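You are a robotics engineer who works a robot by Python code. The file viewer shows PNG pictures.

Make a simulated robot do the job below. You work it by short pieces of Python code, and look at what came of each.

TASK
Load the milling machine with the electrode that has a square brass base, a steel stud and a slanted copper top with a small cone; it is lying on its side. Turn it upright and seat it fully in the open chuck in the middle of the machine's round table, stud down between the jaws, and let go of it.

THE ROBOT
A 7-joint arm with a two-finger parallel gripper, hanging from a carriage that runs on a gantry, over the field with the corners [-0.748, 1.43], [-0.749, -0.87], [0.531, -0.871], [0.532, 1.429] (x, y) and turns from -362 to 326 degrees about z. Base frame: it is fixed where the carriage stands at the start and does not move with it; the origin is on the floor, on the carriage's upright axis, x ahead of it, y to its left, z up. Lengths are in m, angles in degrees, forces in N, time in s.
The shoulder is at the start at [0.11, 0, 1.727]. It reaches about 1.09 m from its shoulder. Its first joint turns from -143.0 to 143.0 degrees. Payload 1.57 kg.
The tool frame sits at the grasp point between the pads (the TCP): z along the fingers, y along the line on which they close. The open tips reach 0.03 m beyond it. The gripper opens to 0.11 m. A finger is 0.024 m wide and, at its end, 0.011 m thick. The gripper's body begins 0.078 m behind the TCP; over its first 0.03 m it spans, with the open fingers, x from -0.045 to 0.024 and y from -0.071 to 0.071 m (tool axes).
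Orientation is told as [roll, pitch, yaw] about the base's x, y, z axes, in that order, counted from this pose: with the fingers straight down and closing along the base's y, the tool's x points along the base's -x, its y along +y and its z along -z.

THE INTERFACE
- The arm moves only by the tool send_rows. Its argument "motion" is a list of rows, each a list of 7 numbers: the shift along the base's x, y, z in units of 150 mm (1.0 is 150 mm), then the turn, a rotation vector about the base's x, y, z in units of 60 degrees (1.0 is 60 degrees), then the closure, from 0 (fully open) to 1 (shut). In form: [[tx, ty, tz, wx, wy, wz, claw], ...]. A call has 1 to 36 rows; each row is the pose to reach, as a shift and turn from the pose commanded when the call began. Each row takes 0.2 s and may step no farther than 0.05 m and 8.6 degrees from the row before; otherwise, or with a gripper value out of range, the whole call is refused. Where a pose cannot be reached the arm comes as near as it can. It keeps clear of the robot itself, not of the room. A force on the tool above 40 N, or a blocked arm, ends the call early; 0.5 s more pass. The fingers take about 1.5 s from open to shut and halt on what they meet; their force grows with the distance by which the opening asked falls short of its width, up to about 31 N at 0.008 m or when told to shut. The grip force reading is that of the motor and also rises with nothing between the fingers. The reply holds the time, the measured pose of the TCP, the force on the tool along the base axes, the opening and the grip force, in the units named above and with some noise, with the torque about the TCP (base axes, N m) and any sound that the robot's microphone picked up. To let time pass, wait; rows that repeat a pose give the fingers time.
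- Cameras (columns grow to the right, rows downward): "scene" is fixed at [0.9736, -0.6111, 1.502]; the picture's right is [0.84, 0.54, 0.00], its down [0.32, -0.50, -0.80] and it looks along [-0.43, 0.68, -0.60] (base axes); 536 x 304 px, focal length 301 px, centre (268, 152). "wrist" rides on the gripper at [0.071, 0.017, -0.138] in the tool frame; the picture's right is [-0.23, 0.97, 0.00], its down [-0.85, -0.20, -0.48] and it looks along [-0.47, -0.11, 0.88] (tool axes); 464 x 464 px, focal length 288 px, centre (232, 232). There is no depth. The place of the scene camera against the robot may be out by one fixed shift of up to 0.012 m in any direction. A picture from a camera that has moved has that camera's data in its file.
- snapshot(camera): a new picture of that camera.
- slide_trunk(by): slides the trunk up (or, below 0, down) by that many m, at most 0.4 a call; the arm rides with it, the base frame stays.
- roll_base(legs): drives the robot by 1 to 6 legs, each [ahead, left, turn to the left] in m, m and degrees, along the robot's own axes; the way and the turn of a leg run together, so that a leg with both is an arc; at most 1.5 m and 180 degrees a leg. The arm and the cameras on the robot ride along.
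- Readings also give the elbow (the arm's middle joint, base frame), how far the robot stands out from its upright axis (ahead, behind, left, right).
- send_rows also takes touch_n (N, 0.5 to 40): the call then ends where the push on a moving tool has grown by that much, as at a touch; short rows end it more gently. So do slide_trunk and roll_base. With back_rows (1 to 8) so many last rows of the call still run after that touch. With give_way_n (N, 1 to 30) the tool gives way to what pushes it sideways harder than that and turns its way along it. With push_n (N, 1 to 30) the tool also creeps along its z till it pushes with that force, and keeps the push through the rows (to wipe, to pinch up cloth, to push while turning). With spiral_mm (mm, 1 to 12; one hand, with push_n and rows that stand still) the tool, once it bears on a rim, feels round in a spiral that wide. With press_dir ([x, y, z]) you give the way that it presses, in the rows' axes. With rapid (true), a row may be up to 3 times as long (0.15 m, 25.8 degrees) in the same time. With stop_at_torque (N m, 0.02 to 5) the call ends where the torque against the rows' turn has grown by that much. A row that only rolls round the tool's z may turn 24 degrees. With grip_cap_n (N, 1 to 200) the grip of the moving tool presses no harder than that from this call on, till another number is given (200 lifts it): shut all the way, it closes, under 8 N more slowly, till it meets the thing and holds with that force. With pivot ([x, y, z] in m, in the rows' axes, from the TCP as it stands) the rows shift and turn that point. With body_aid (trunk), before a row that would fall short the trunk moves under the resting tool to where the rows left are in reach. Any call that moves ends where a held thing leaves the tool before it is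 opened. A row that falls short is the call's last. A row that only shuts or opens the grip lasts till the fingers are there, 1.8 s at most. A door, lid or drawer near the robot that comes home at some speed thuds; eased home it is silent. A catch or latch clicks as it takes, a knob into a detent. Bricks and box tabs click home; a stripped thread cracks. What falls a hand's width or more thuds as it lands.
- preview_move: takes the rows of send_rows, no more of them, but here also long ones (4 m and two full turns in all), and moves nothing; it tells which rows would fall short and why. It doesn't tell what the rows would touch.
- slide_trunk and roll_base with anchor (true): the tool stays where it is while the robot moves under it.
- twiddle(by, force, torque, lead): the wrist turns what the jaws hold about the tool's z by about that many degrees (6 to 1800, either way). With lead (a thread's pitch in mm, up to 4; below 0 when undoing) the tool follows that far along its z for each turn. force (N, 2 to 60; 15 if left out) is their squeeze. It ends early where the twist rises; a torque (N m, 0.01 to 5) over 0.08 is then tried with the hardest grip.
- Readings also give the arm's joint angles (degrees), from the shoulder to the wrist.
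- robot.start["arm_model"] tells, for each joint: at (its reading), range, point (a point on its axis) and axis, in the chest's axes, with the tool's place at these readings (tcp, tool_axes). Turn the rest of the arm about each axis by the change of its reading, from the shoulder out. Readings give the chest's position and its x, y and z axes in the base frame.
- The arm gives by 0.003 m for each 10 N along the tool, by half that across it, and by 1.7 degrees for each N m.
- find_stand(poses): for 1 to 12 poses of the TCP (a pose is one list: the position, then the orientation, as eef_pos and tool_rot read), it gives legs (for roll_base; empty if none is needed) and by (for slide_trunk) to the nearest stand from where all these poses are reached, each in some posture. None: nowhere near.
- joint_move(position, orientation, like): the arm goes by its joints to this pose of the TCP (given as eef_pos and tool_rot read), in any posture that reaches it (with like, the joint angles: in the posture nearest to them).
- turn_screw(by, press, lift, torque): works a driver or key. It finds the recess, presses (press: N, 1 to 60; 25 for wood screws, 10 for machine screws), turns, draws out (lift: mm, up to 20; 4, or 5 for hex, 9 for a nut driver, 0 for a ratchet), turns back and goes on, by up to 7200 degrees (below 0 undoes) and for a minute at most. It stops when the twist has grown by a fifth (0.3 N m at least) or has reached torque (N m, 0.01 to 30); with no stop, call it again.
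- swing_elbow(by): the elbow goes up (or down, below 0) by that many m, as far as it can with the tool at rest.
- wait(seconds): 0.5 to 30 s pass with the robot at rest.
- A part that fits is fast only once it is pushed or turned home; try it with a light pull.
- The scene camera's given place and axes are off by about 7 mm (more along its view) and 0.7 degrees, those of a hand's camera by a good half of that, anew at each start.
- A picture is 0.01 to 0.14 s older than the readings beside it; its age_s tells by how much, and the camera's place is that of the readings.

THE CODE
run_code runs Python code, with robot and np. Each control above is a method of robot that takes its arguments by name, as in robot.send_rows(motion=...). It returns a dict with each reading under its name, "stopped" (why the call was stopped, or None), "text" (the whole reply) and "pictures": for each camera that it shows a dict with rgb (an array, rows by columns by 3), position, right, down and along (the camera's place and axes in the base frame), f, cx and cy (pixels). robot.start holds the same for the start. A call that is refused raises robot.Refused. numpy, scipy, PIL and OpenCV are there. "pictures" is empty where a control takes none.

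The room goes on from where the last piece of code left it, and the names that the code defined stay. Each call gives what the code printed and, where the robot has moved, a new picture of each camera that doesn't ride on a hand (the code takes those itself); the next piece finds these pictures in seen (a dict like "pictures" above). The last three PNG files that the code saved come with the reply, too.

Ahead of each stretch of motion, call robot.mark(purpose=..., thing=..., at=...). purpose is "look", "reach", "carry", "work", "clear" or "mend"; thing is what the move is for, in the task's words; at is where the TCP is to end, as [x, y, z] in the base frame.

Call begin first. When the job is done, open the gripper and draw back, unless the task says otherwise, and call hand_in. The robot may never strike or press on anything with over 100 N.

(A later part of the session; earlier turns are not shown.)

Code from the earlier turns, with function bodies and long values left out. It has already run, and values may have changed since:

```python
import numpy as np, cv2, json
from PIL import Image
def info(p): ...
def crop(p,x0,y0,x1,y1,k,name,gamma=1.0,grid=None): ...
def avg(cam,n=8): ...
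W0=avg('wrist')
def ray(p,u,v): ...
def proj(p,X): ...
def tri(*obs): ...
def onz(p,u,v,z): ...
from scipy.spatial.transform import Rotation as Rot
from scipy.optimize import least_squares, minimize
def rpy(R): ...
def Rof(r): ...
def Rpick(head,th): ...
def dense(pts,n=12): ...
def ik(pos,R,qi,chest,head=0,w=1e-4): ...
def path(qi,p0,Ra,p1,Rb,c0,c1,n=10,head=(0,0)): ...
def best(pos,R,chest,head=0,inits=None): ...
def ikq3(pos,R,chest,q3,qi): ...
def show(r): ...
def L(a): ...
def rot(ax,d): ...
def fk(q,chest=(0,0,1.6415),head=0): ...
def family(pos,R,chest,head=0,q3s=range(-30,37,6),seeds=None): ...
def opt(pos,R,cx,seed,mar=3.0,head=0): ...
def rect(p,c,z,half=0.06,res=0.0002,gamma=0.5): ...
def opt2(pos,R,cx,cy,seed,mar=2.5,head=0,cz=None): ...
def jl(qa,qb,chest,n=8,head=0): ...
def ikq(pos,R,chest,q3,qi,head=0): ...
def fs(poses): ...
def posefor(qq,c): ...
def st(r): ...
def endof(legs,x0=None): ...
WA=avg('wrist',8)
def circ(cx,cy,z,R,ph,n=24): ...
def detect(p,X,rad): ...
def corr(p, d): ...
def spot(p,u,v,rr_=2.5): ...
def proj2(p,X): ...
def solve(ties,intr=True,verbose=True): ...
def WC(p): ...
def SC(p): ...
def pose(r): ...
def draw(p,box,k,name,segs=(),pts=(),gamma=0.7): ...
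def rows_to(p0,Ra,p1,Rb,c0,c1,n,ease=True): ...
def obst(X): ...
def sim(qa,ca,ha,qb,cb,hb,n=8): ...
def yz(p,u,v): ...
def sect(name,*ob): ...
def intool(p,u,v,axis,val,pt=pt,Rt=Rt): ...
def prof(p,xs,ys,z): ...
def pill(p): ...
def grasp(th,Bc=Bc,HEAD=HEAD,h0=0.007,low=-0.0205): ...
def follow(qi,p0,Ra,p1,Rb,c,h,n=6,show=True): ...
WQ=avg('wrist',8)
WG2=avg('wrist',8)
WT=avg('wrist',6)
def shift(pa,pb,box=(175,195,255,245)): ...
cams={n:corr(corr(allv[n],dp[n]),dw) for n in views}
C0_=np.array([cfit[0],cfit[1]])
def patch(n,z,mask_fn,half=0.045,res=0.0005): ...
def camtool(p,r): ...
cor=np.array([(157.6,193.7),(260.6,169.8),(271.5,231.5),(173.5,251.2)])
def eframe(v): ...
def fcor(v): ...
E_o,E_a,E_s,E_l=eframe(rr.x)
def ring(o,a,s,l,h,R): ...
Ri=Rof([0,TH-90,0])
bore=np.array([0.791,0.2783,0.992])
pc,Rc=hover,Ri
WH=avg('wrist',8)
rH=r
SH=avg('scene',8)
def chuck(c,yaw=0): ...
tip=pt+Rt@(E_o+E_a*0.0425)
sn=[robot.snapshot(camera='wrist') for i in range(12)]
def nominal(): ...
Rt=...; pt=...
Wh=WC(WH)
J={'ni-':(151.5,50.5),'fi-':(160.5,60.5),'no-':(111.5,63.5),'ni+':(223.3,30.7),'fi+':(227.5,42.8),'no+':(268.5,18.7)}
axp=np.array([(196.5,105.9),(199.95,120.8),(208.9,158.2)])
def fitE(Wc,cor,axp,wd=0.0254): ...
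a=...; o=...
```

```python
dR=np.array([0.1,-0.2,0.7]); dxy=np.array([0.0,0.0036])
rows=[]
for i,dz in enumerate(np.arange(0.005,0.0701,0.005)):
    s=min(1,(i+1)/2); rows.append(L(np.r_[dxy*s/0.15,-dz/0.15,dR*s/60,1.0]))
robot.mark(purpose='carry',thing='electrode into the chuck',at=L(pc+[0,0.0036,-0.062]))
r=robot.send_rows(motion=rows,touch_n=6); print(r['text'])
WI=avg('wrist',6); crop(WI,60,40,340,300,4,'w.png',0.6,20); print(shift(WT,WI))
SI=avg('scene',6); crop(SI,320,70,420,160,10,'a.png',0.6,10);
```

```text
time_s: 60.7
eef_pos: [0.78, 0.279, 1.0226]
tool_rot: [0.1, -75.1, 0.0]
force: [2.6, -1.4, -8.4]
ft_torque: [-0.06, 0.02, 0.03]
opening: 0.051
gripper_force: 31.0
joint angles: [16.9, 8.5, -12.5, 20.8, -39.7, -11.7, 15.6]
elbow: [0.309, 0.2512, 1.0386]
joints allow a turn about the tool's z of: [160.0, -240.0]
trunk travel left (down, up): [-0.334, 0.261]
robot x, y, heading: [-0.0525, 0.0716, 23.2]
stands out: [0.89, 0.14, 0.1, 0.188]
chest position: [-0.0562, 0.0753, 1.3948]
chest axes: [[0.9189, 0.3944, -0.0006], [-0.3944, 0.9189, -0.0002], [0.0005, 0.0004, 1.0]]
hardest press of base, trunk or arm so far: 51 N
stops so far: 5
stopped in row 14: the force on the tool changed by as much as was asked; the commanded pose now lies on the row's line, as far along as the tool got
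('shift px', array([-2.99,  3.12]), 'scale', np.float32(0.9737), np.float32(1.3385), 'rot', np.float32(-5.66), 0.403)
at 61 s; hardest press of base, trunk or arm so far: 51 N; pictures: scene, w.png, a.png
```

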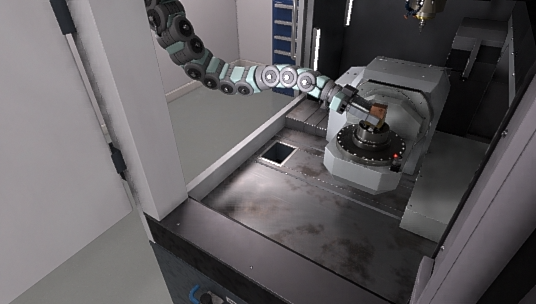

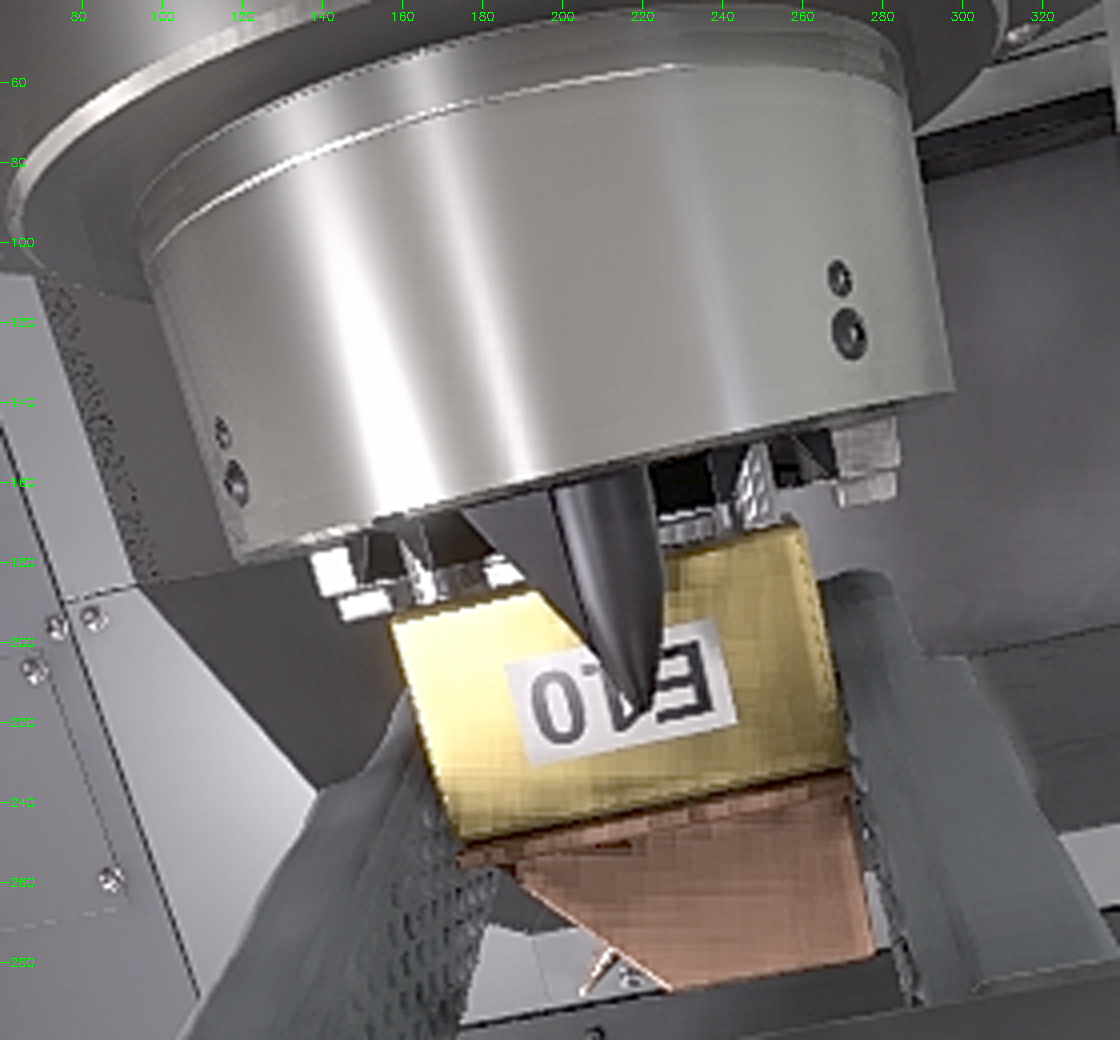

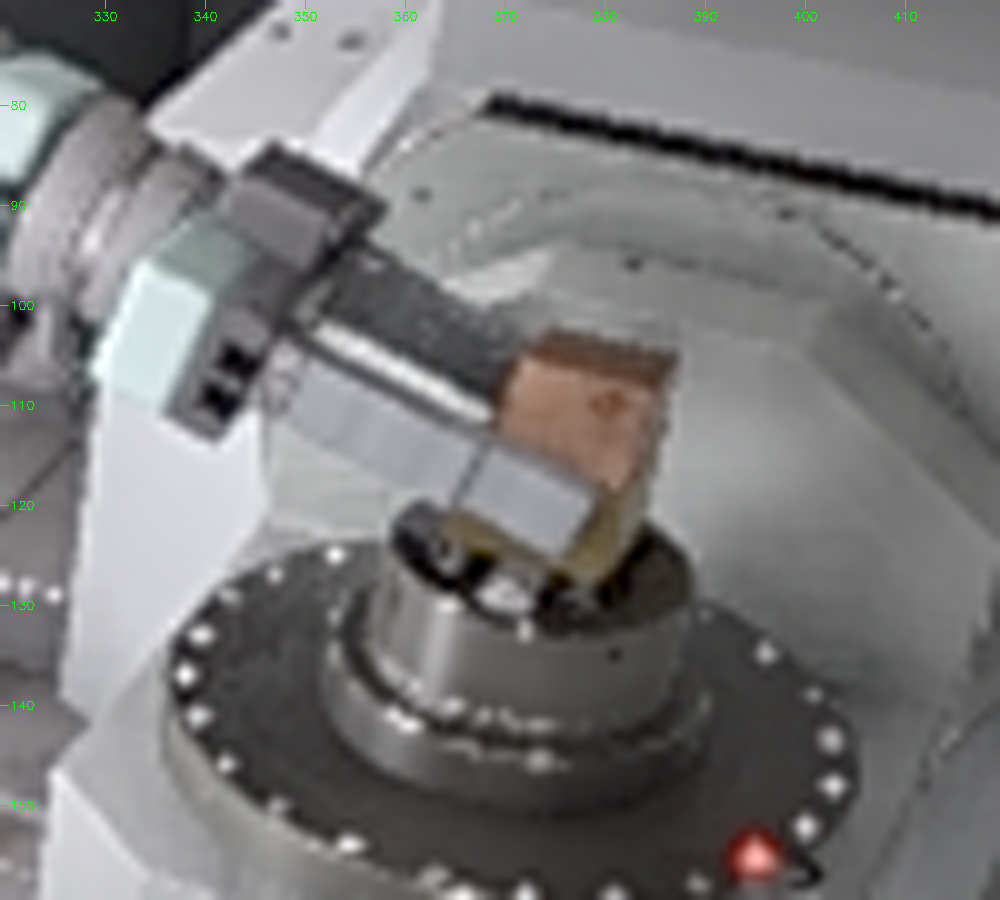

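```python
z0=r['eef_pos'][2]
robot.mark(purpose='work',thing='electrode (press it home in the chuck)',at=[0.779,0.280,1.021])
rows=[[0.0003/0.15*min(1,d/0.003),-0.0003/0.15*min(1,d/0.003),-d/0.15,0,0,0,1.0] for d in (0.002,0.004,0.006,0.007,0.007,0.007)]
r=robot.send_rows(motion=rows,touch_n=22); print(r['text'])
WJ=avg('wrist',6)
def upright(p,name=None):
    im=crop(p,120,120,310,260,6,'t.png',0.55); M=cv2.getRotationMatrix2D((im.shape[1]/2,im.shape[0]/2),180-13,1); return cv2.warpAffine(im,M,im.shape[1::-1],flags=cv2.INTER_CUBIC)[200:700]
Image.fromarray(np.vstack([upright(WI),upright(WJ)])).save('a.png')
print('base',shift(WI,WJ,(228,185,262,235)),'chuck',shift(WI,WJ,(255,95,290,140)))
```

```text
time_s: 62.0
eef_pos: [0.7803, 0.2792, 1.0226]
tool_rot: [0.3, -75.0, -0.2]
force: [-0.3, -4.1, 6.6]
mean force: [-1.6, -3.95, 6.12]
ft_torque: [-0.14, 0.32, 0.15]
opening: 0.051
gripper_force: 31.2
joint angles: [16.8, 8.4, -12.5, 20.8, -39.7, -11.7, 15.5]
elbow: [0.3088, 0.2464, 1.0388]
joints allow a turn about the tool's z of: [160.0, -240.0]
trunk travel left (down, up): [-0.334, 0.261]
robot x, y, heading: [-0.0525, 0.0716, 23.2]
stands out: [0.891, 0.14, 0.1, 0.188]
chest position: [-0.0557, 0.0748, 1.3956]
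chest axes: [[0.9189, 0.3944, 0.0003], [-0.3944, 0.9189, -0.0005], [-0.0005, 0.0004, 1.0]]
hardest press of base, trunk or arm so far: 51 N
stops so far: 5
base ('shift px', array([-0.07, -0.08]), 'scale', np.float32(0.9932), np.float32(1.0009), 'rot', np.float32(-0.44), 0.997) chuck ('shift px', array([-0.55, -0.02]), 'scale', np.float32(1.0007), np.float32(1.0078), 'rot', np.float32(-2.66), 0.996)
at 62 s; hardest press of base, trunk or arm so far: 51 N; pictures: scene, t.png, a.png
```

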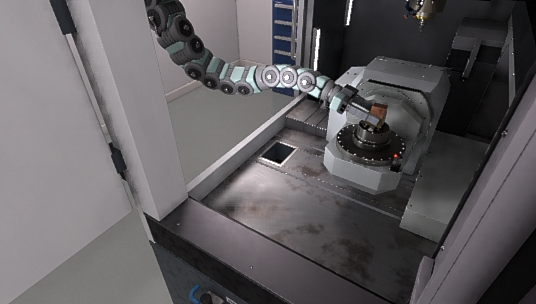

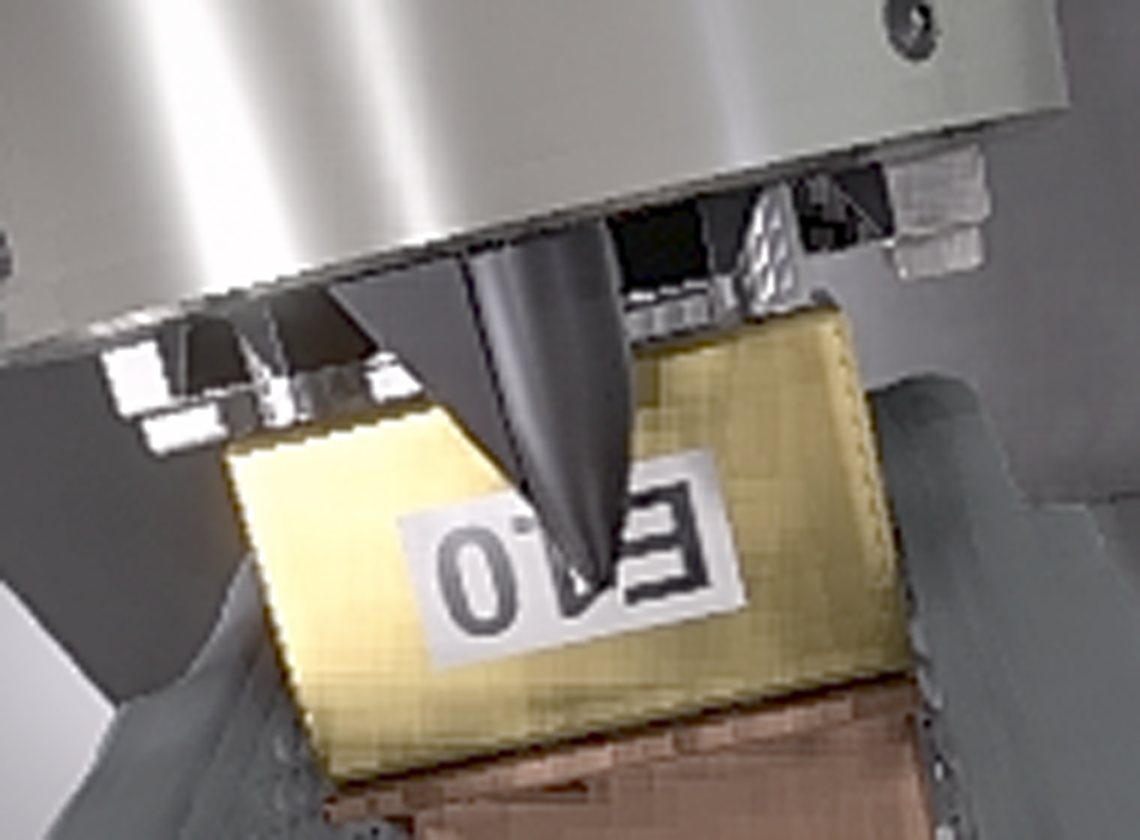

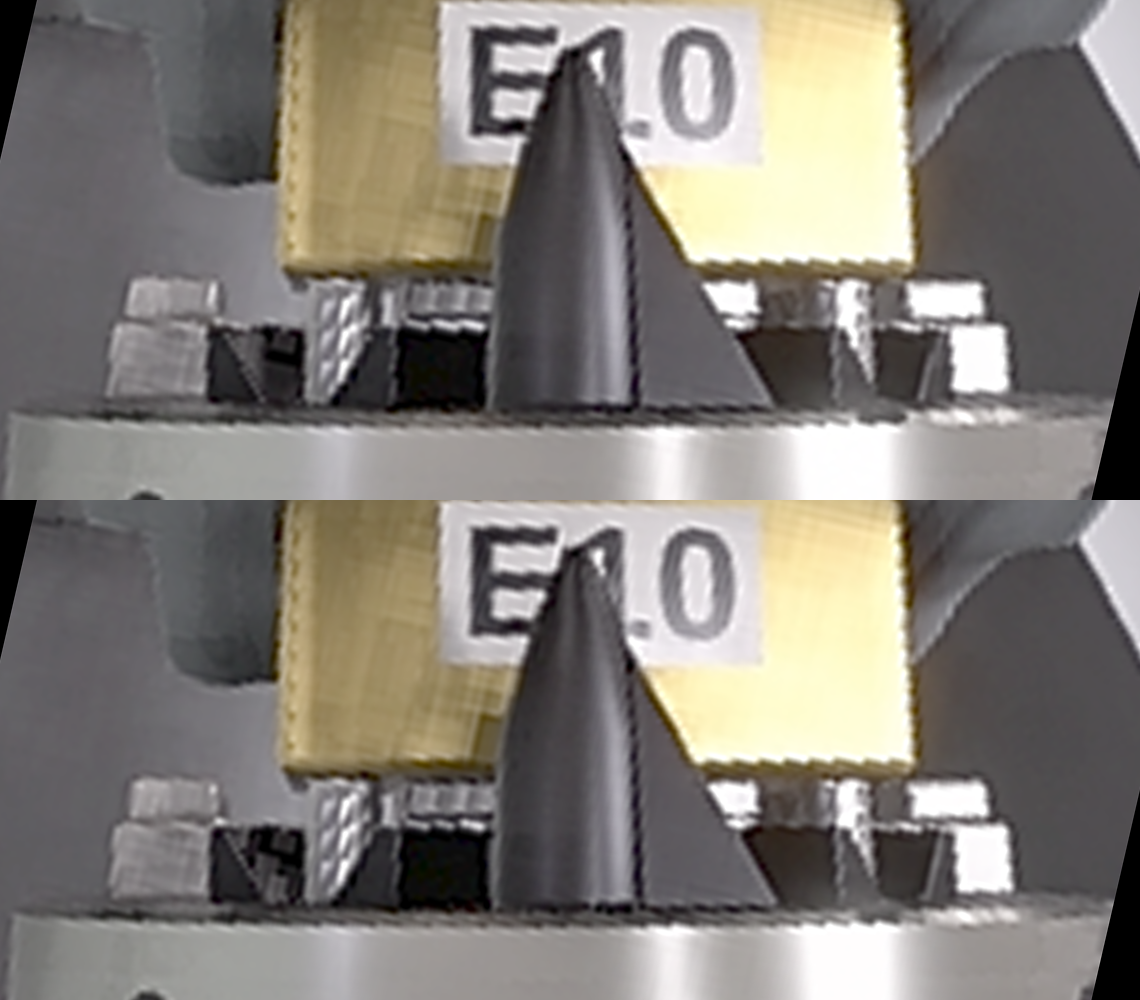

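```python
back=np.array([-0.13,0.0,0.075])
robot.mark(purpose='clear',thing='electrode',at=L(np.array(r['eef_pos'])+back))
r=robot.send_rows(motion=[[0,0,0,0,0,0,0.3]]); print(r['text'])
WK=avg('wrist',6)
assert r['opening']>0.07
rows=rows_to(np.zeros(3),Ri,back,Rof([0,-68,0]),0.0,0.0,7)
pv=robot.preview_move(motion=rows); print(pv['text'])
if 'every row' in pv['text']:
    r=robot.send_rows(motion=rows); print(r['text'])
WZ=avg('wrist',8); SZ=avg('scene',8)
Image.fromarray(np.vstack([upright(WJ),upright(WK)])).save('a.png')
im=crop(WZ,100,20,300,220,5,'b.png',0.6); Image.fromarray(im).rotate(167,Image.BICUBIC).save('b.png')
crop(SZ,320,70,420,165,10,'c.png',0.6,10);
```

```text
time_s: 65.0
eef_pos: [0.7774, 0.2783, 1.0229]
tool_rot: [0.3, -75.0, -0.2]
force: [0.0, 0.1, 0.3]
mean force: [0.17, -0.05, -1.16]
ft_torque: [0.01, -0.02, 0.01]
opening: 0.0768
gripper_force: 0.1
joint angles: [16.7, 8.4, -12.4, 20.9, -39.4, -11.8, 15.4]
elbow: [0.3063, 0.2513, 1.0383]
joints allow a turn about the tool's z of: [160.0, -240.0]
trunk travel left (down, up): [-0.334, 0.261]
robot x, y, heading: [-0.0525, 0.0716, 23.2]
stands out: [0.894, 0.14, 0.1, 0.2]
chest position: [-0.0562, 0.0751, 1.3955]
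chest axes: [[0.9189, 0.3945, -0.0001], [-0.3945, 0.9189, 0.0], [0.0001, 0.0, 1.0]]
hardest press of base, trunk or arm so far: 51 N
stops so far: 5
every row is in reach
time_s: 67.5
eef_pos: [0.6489, 0.2784, 1.0897]
tool_rot: [1.1, -68.2, -1.1]
force: [0.4, -0.3, -0.5]
ft_torque: [0.0, 0.01, -0.02]
opening: 0.1102
gripper_force: 0.1
joint angles: [-0.9, 4.5, -12.3, 32.5, -37.9, -23.4, 0.6]
elbow: [0.2278, 0.2762, 1.0526]
joints allow a turn about the tool's z of: [200.0, -230.0]
trunk travel left (down, up): [-0.334, 0.261]
robot x, y, heading: [-0.0525, 0.0716, 23.2]
stands out: [0.783, 0.14, 0.149, 0.164]
chest position: [-0.056, 0.0751, 1.3955]
chest axes: [[0.9189, 0.3945, 0.0], [-0.3945, 0.9189, 0.0], [-0.0001, 0.0, 1.0]]
hardest press of base, trunk or arm so far: 51 N
stops so far: 5
at 67 s; hardest press of base, trunk or arm so far: 51 N; pictures: scene, a.png, b.png, c.png
```

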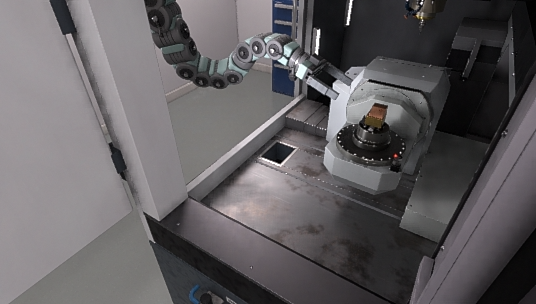

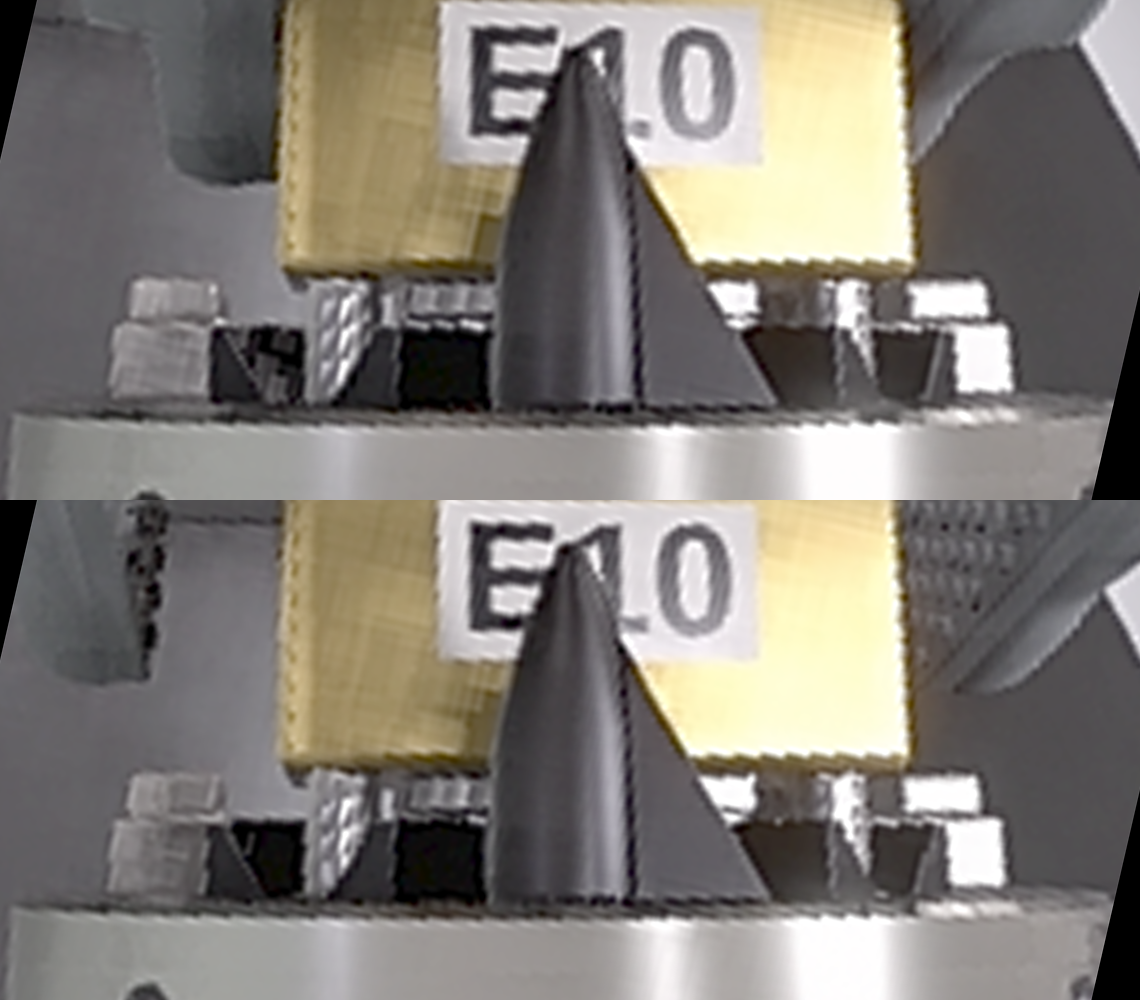

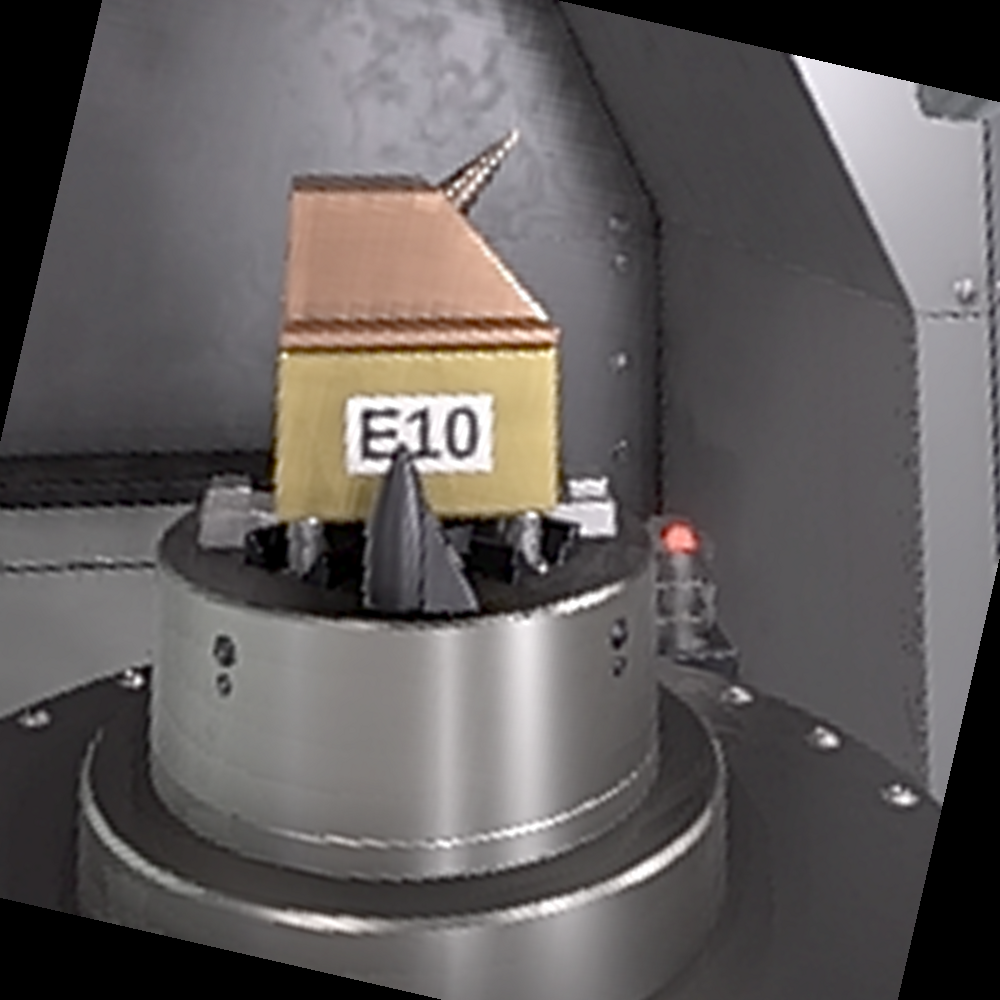

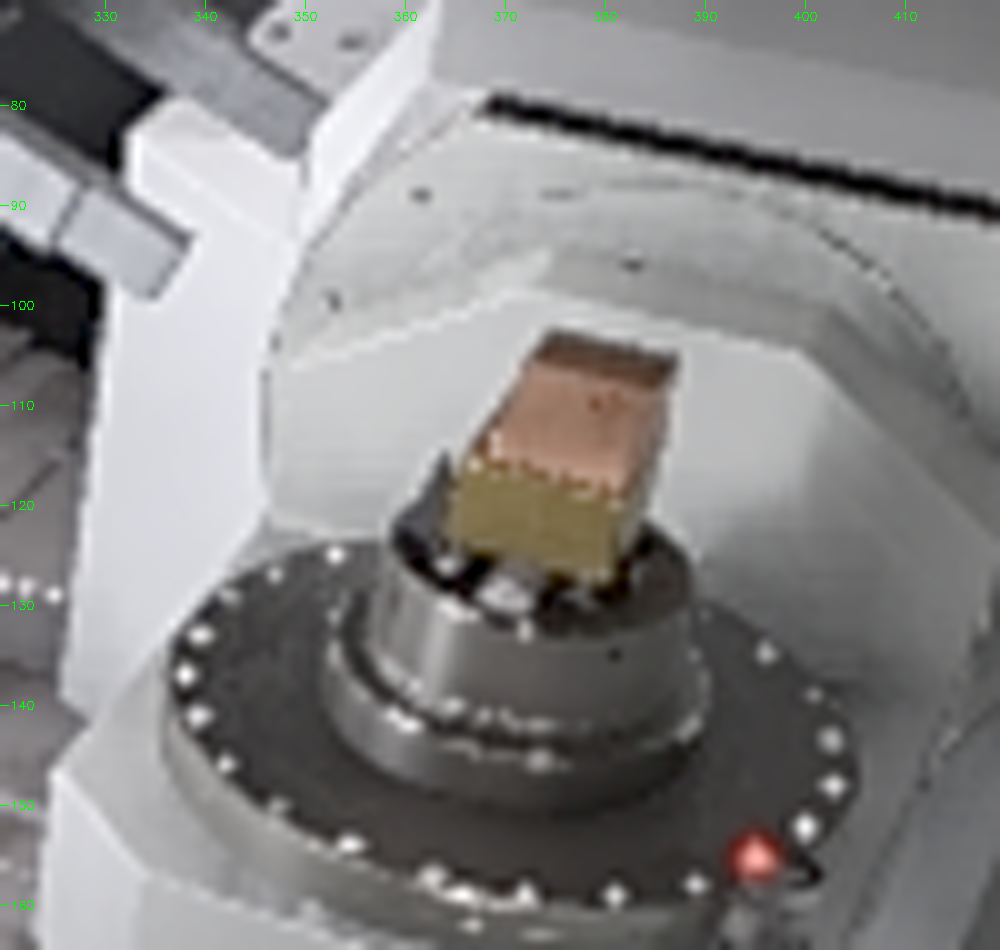

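Request:
hand_in()

```text
Handed in.
```

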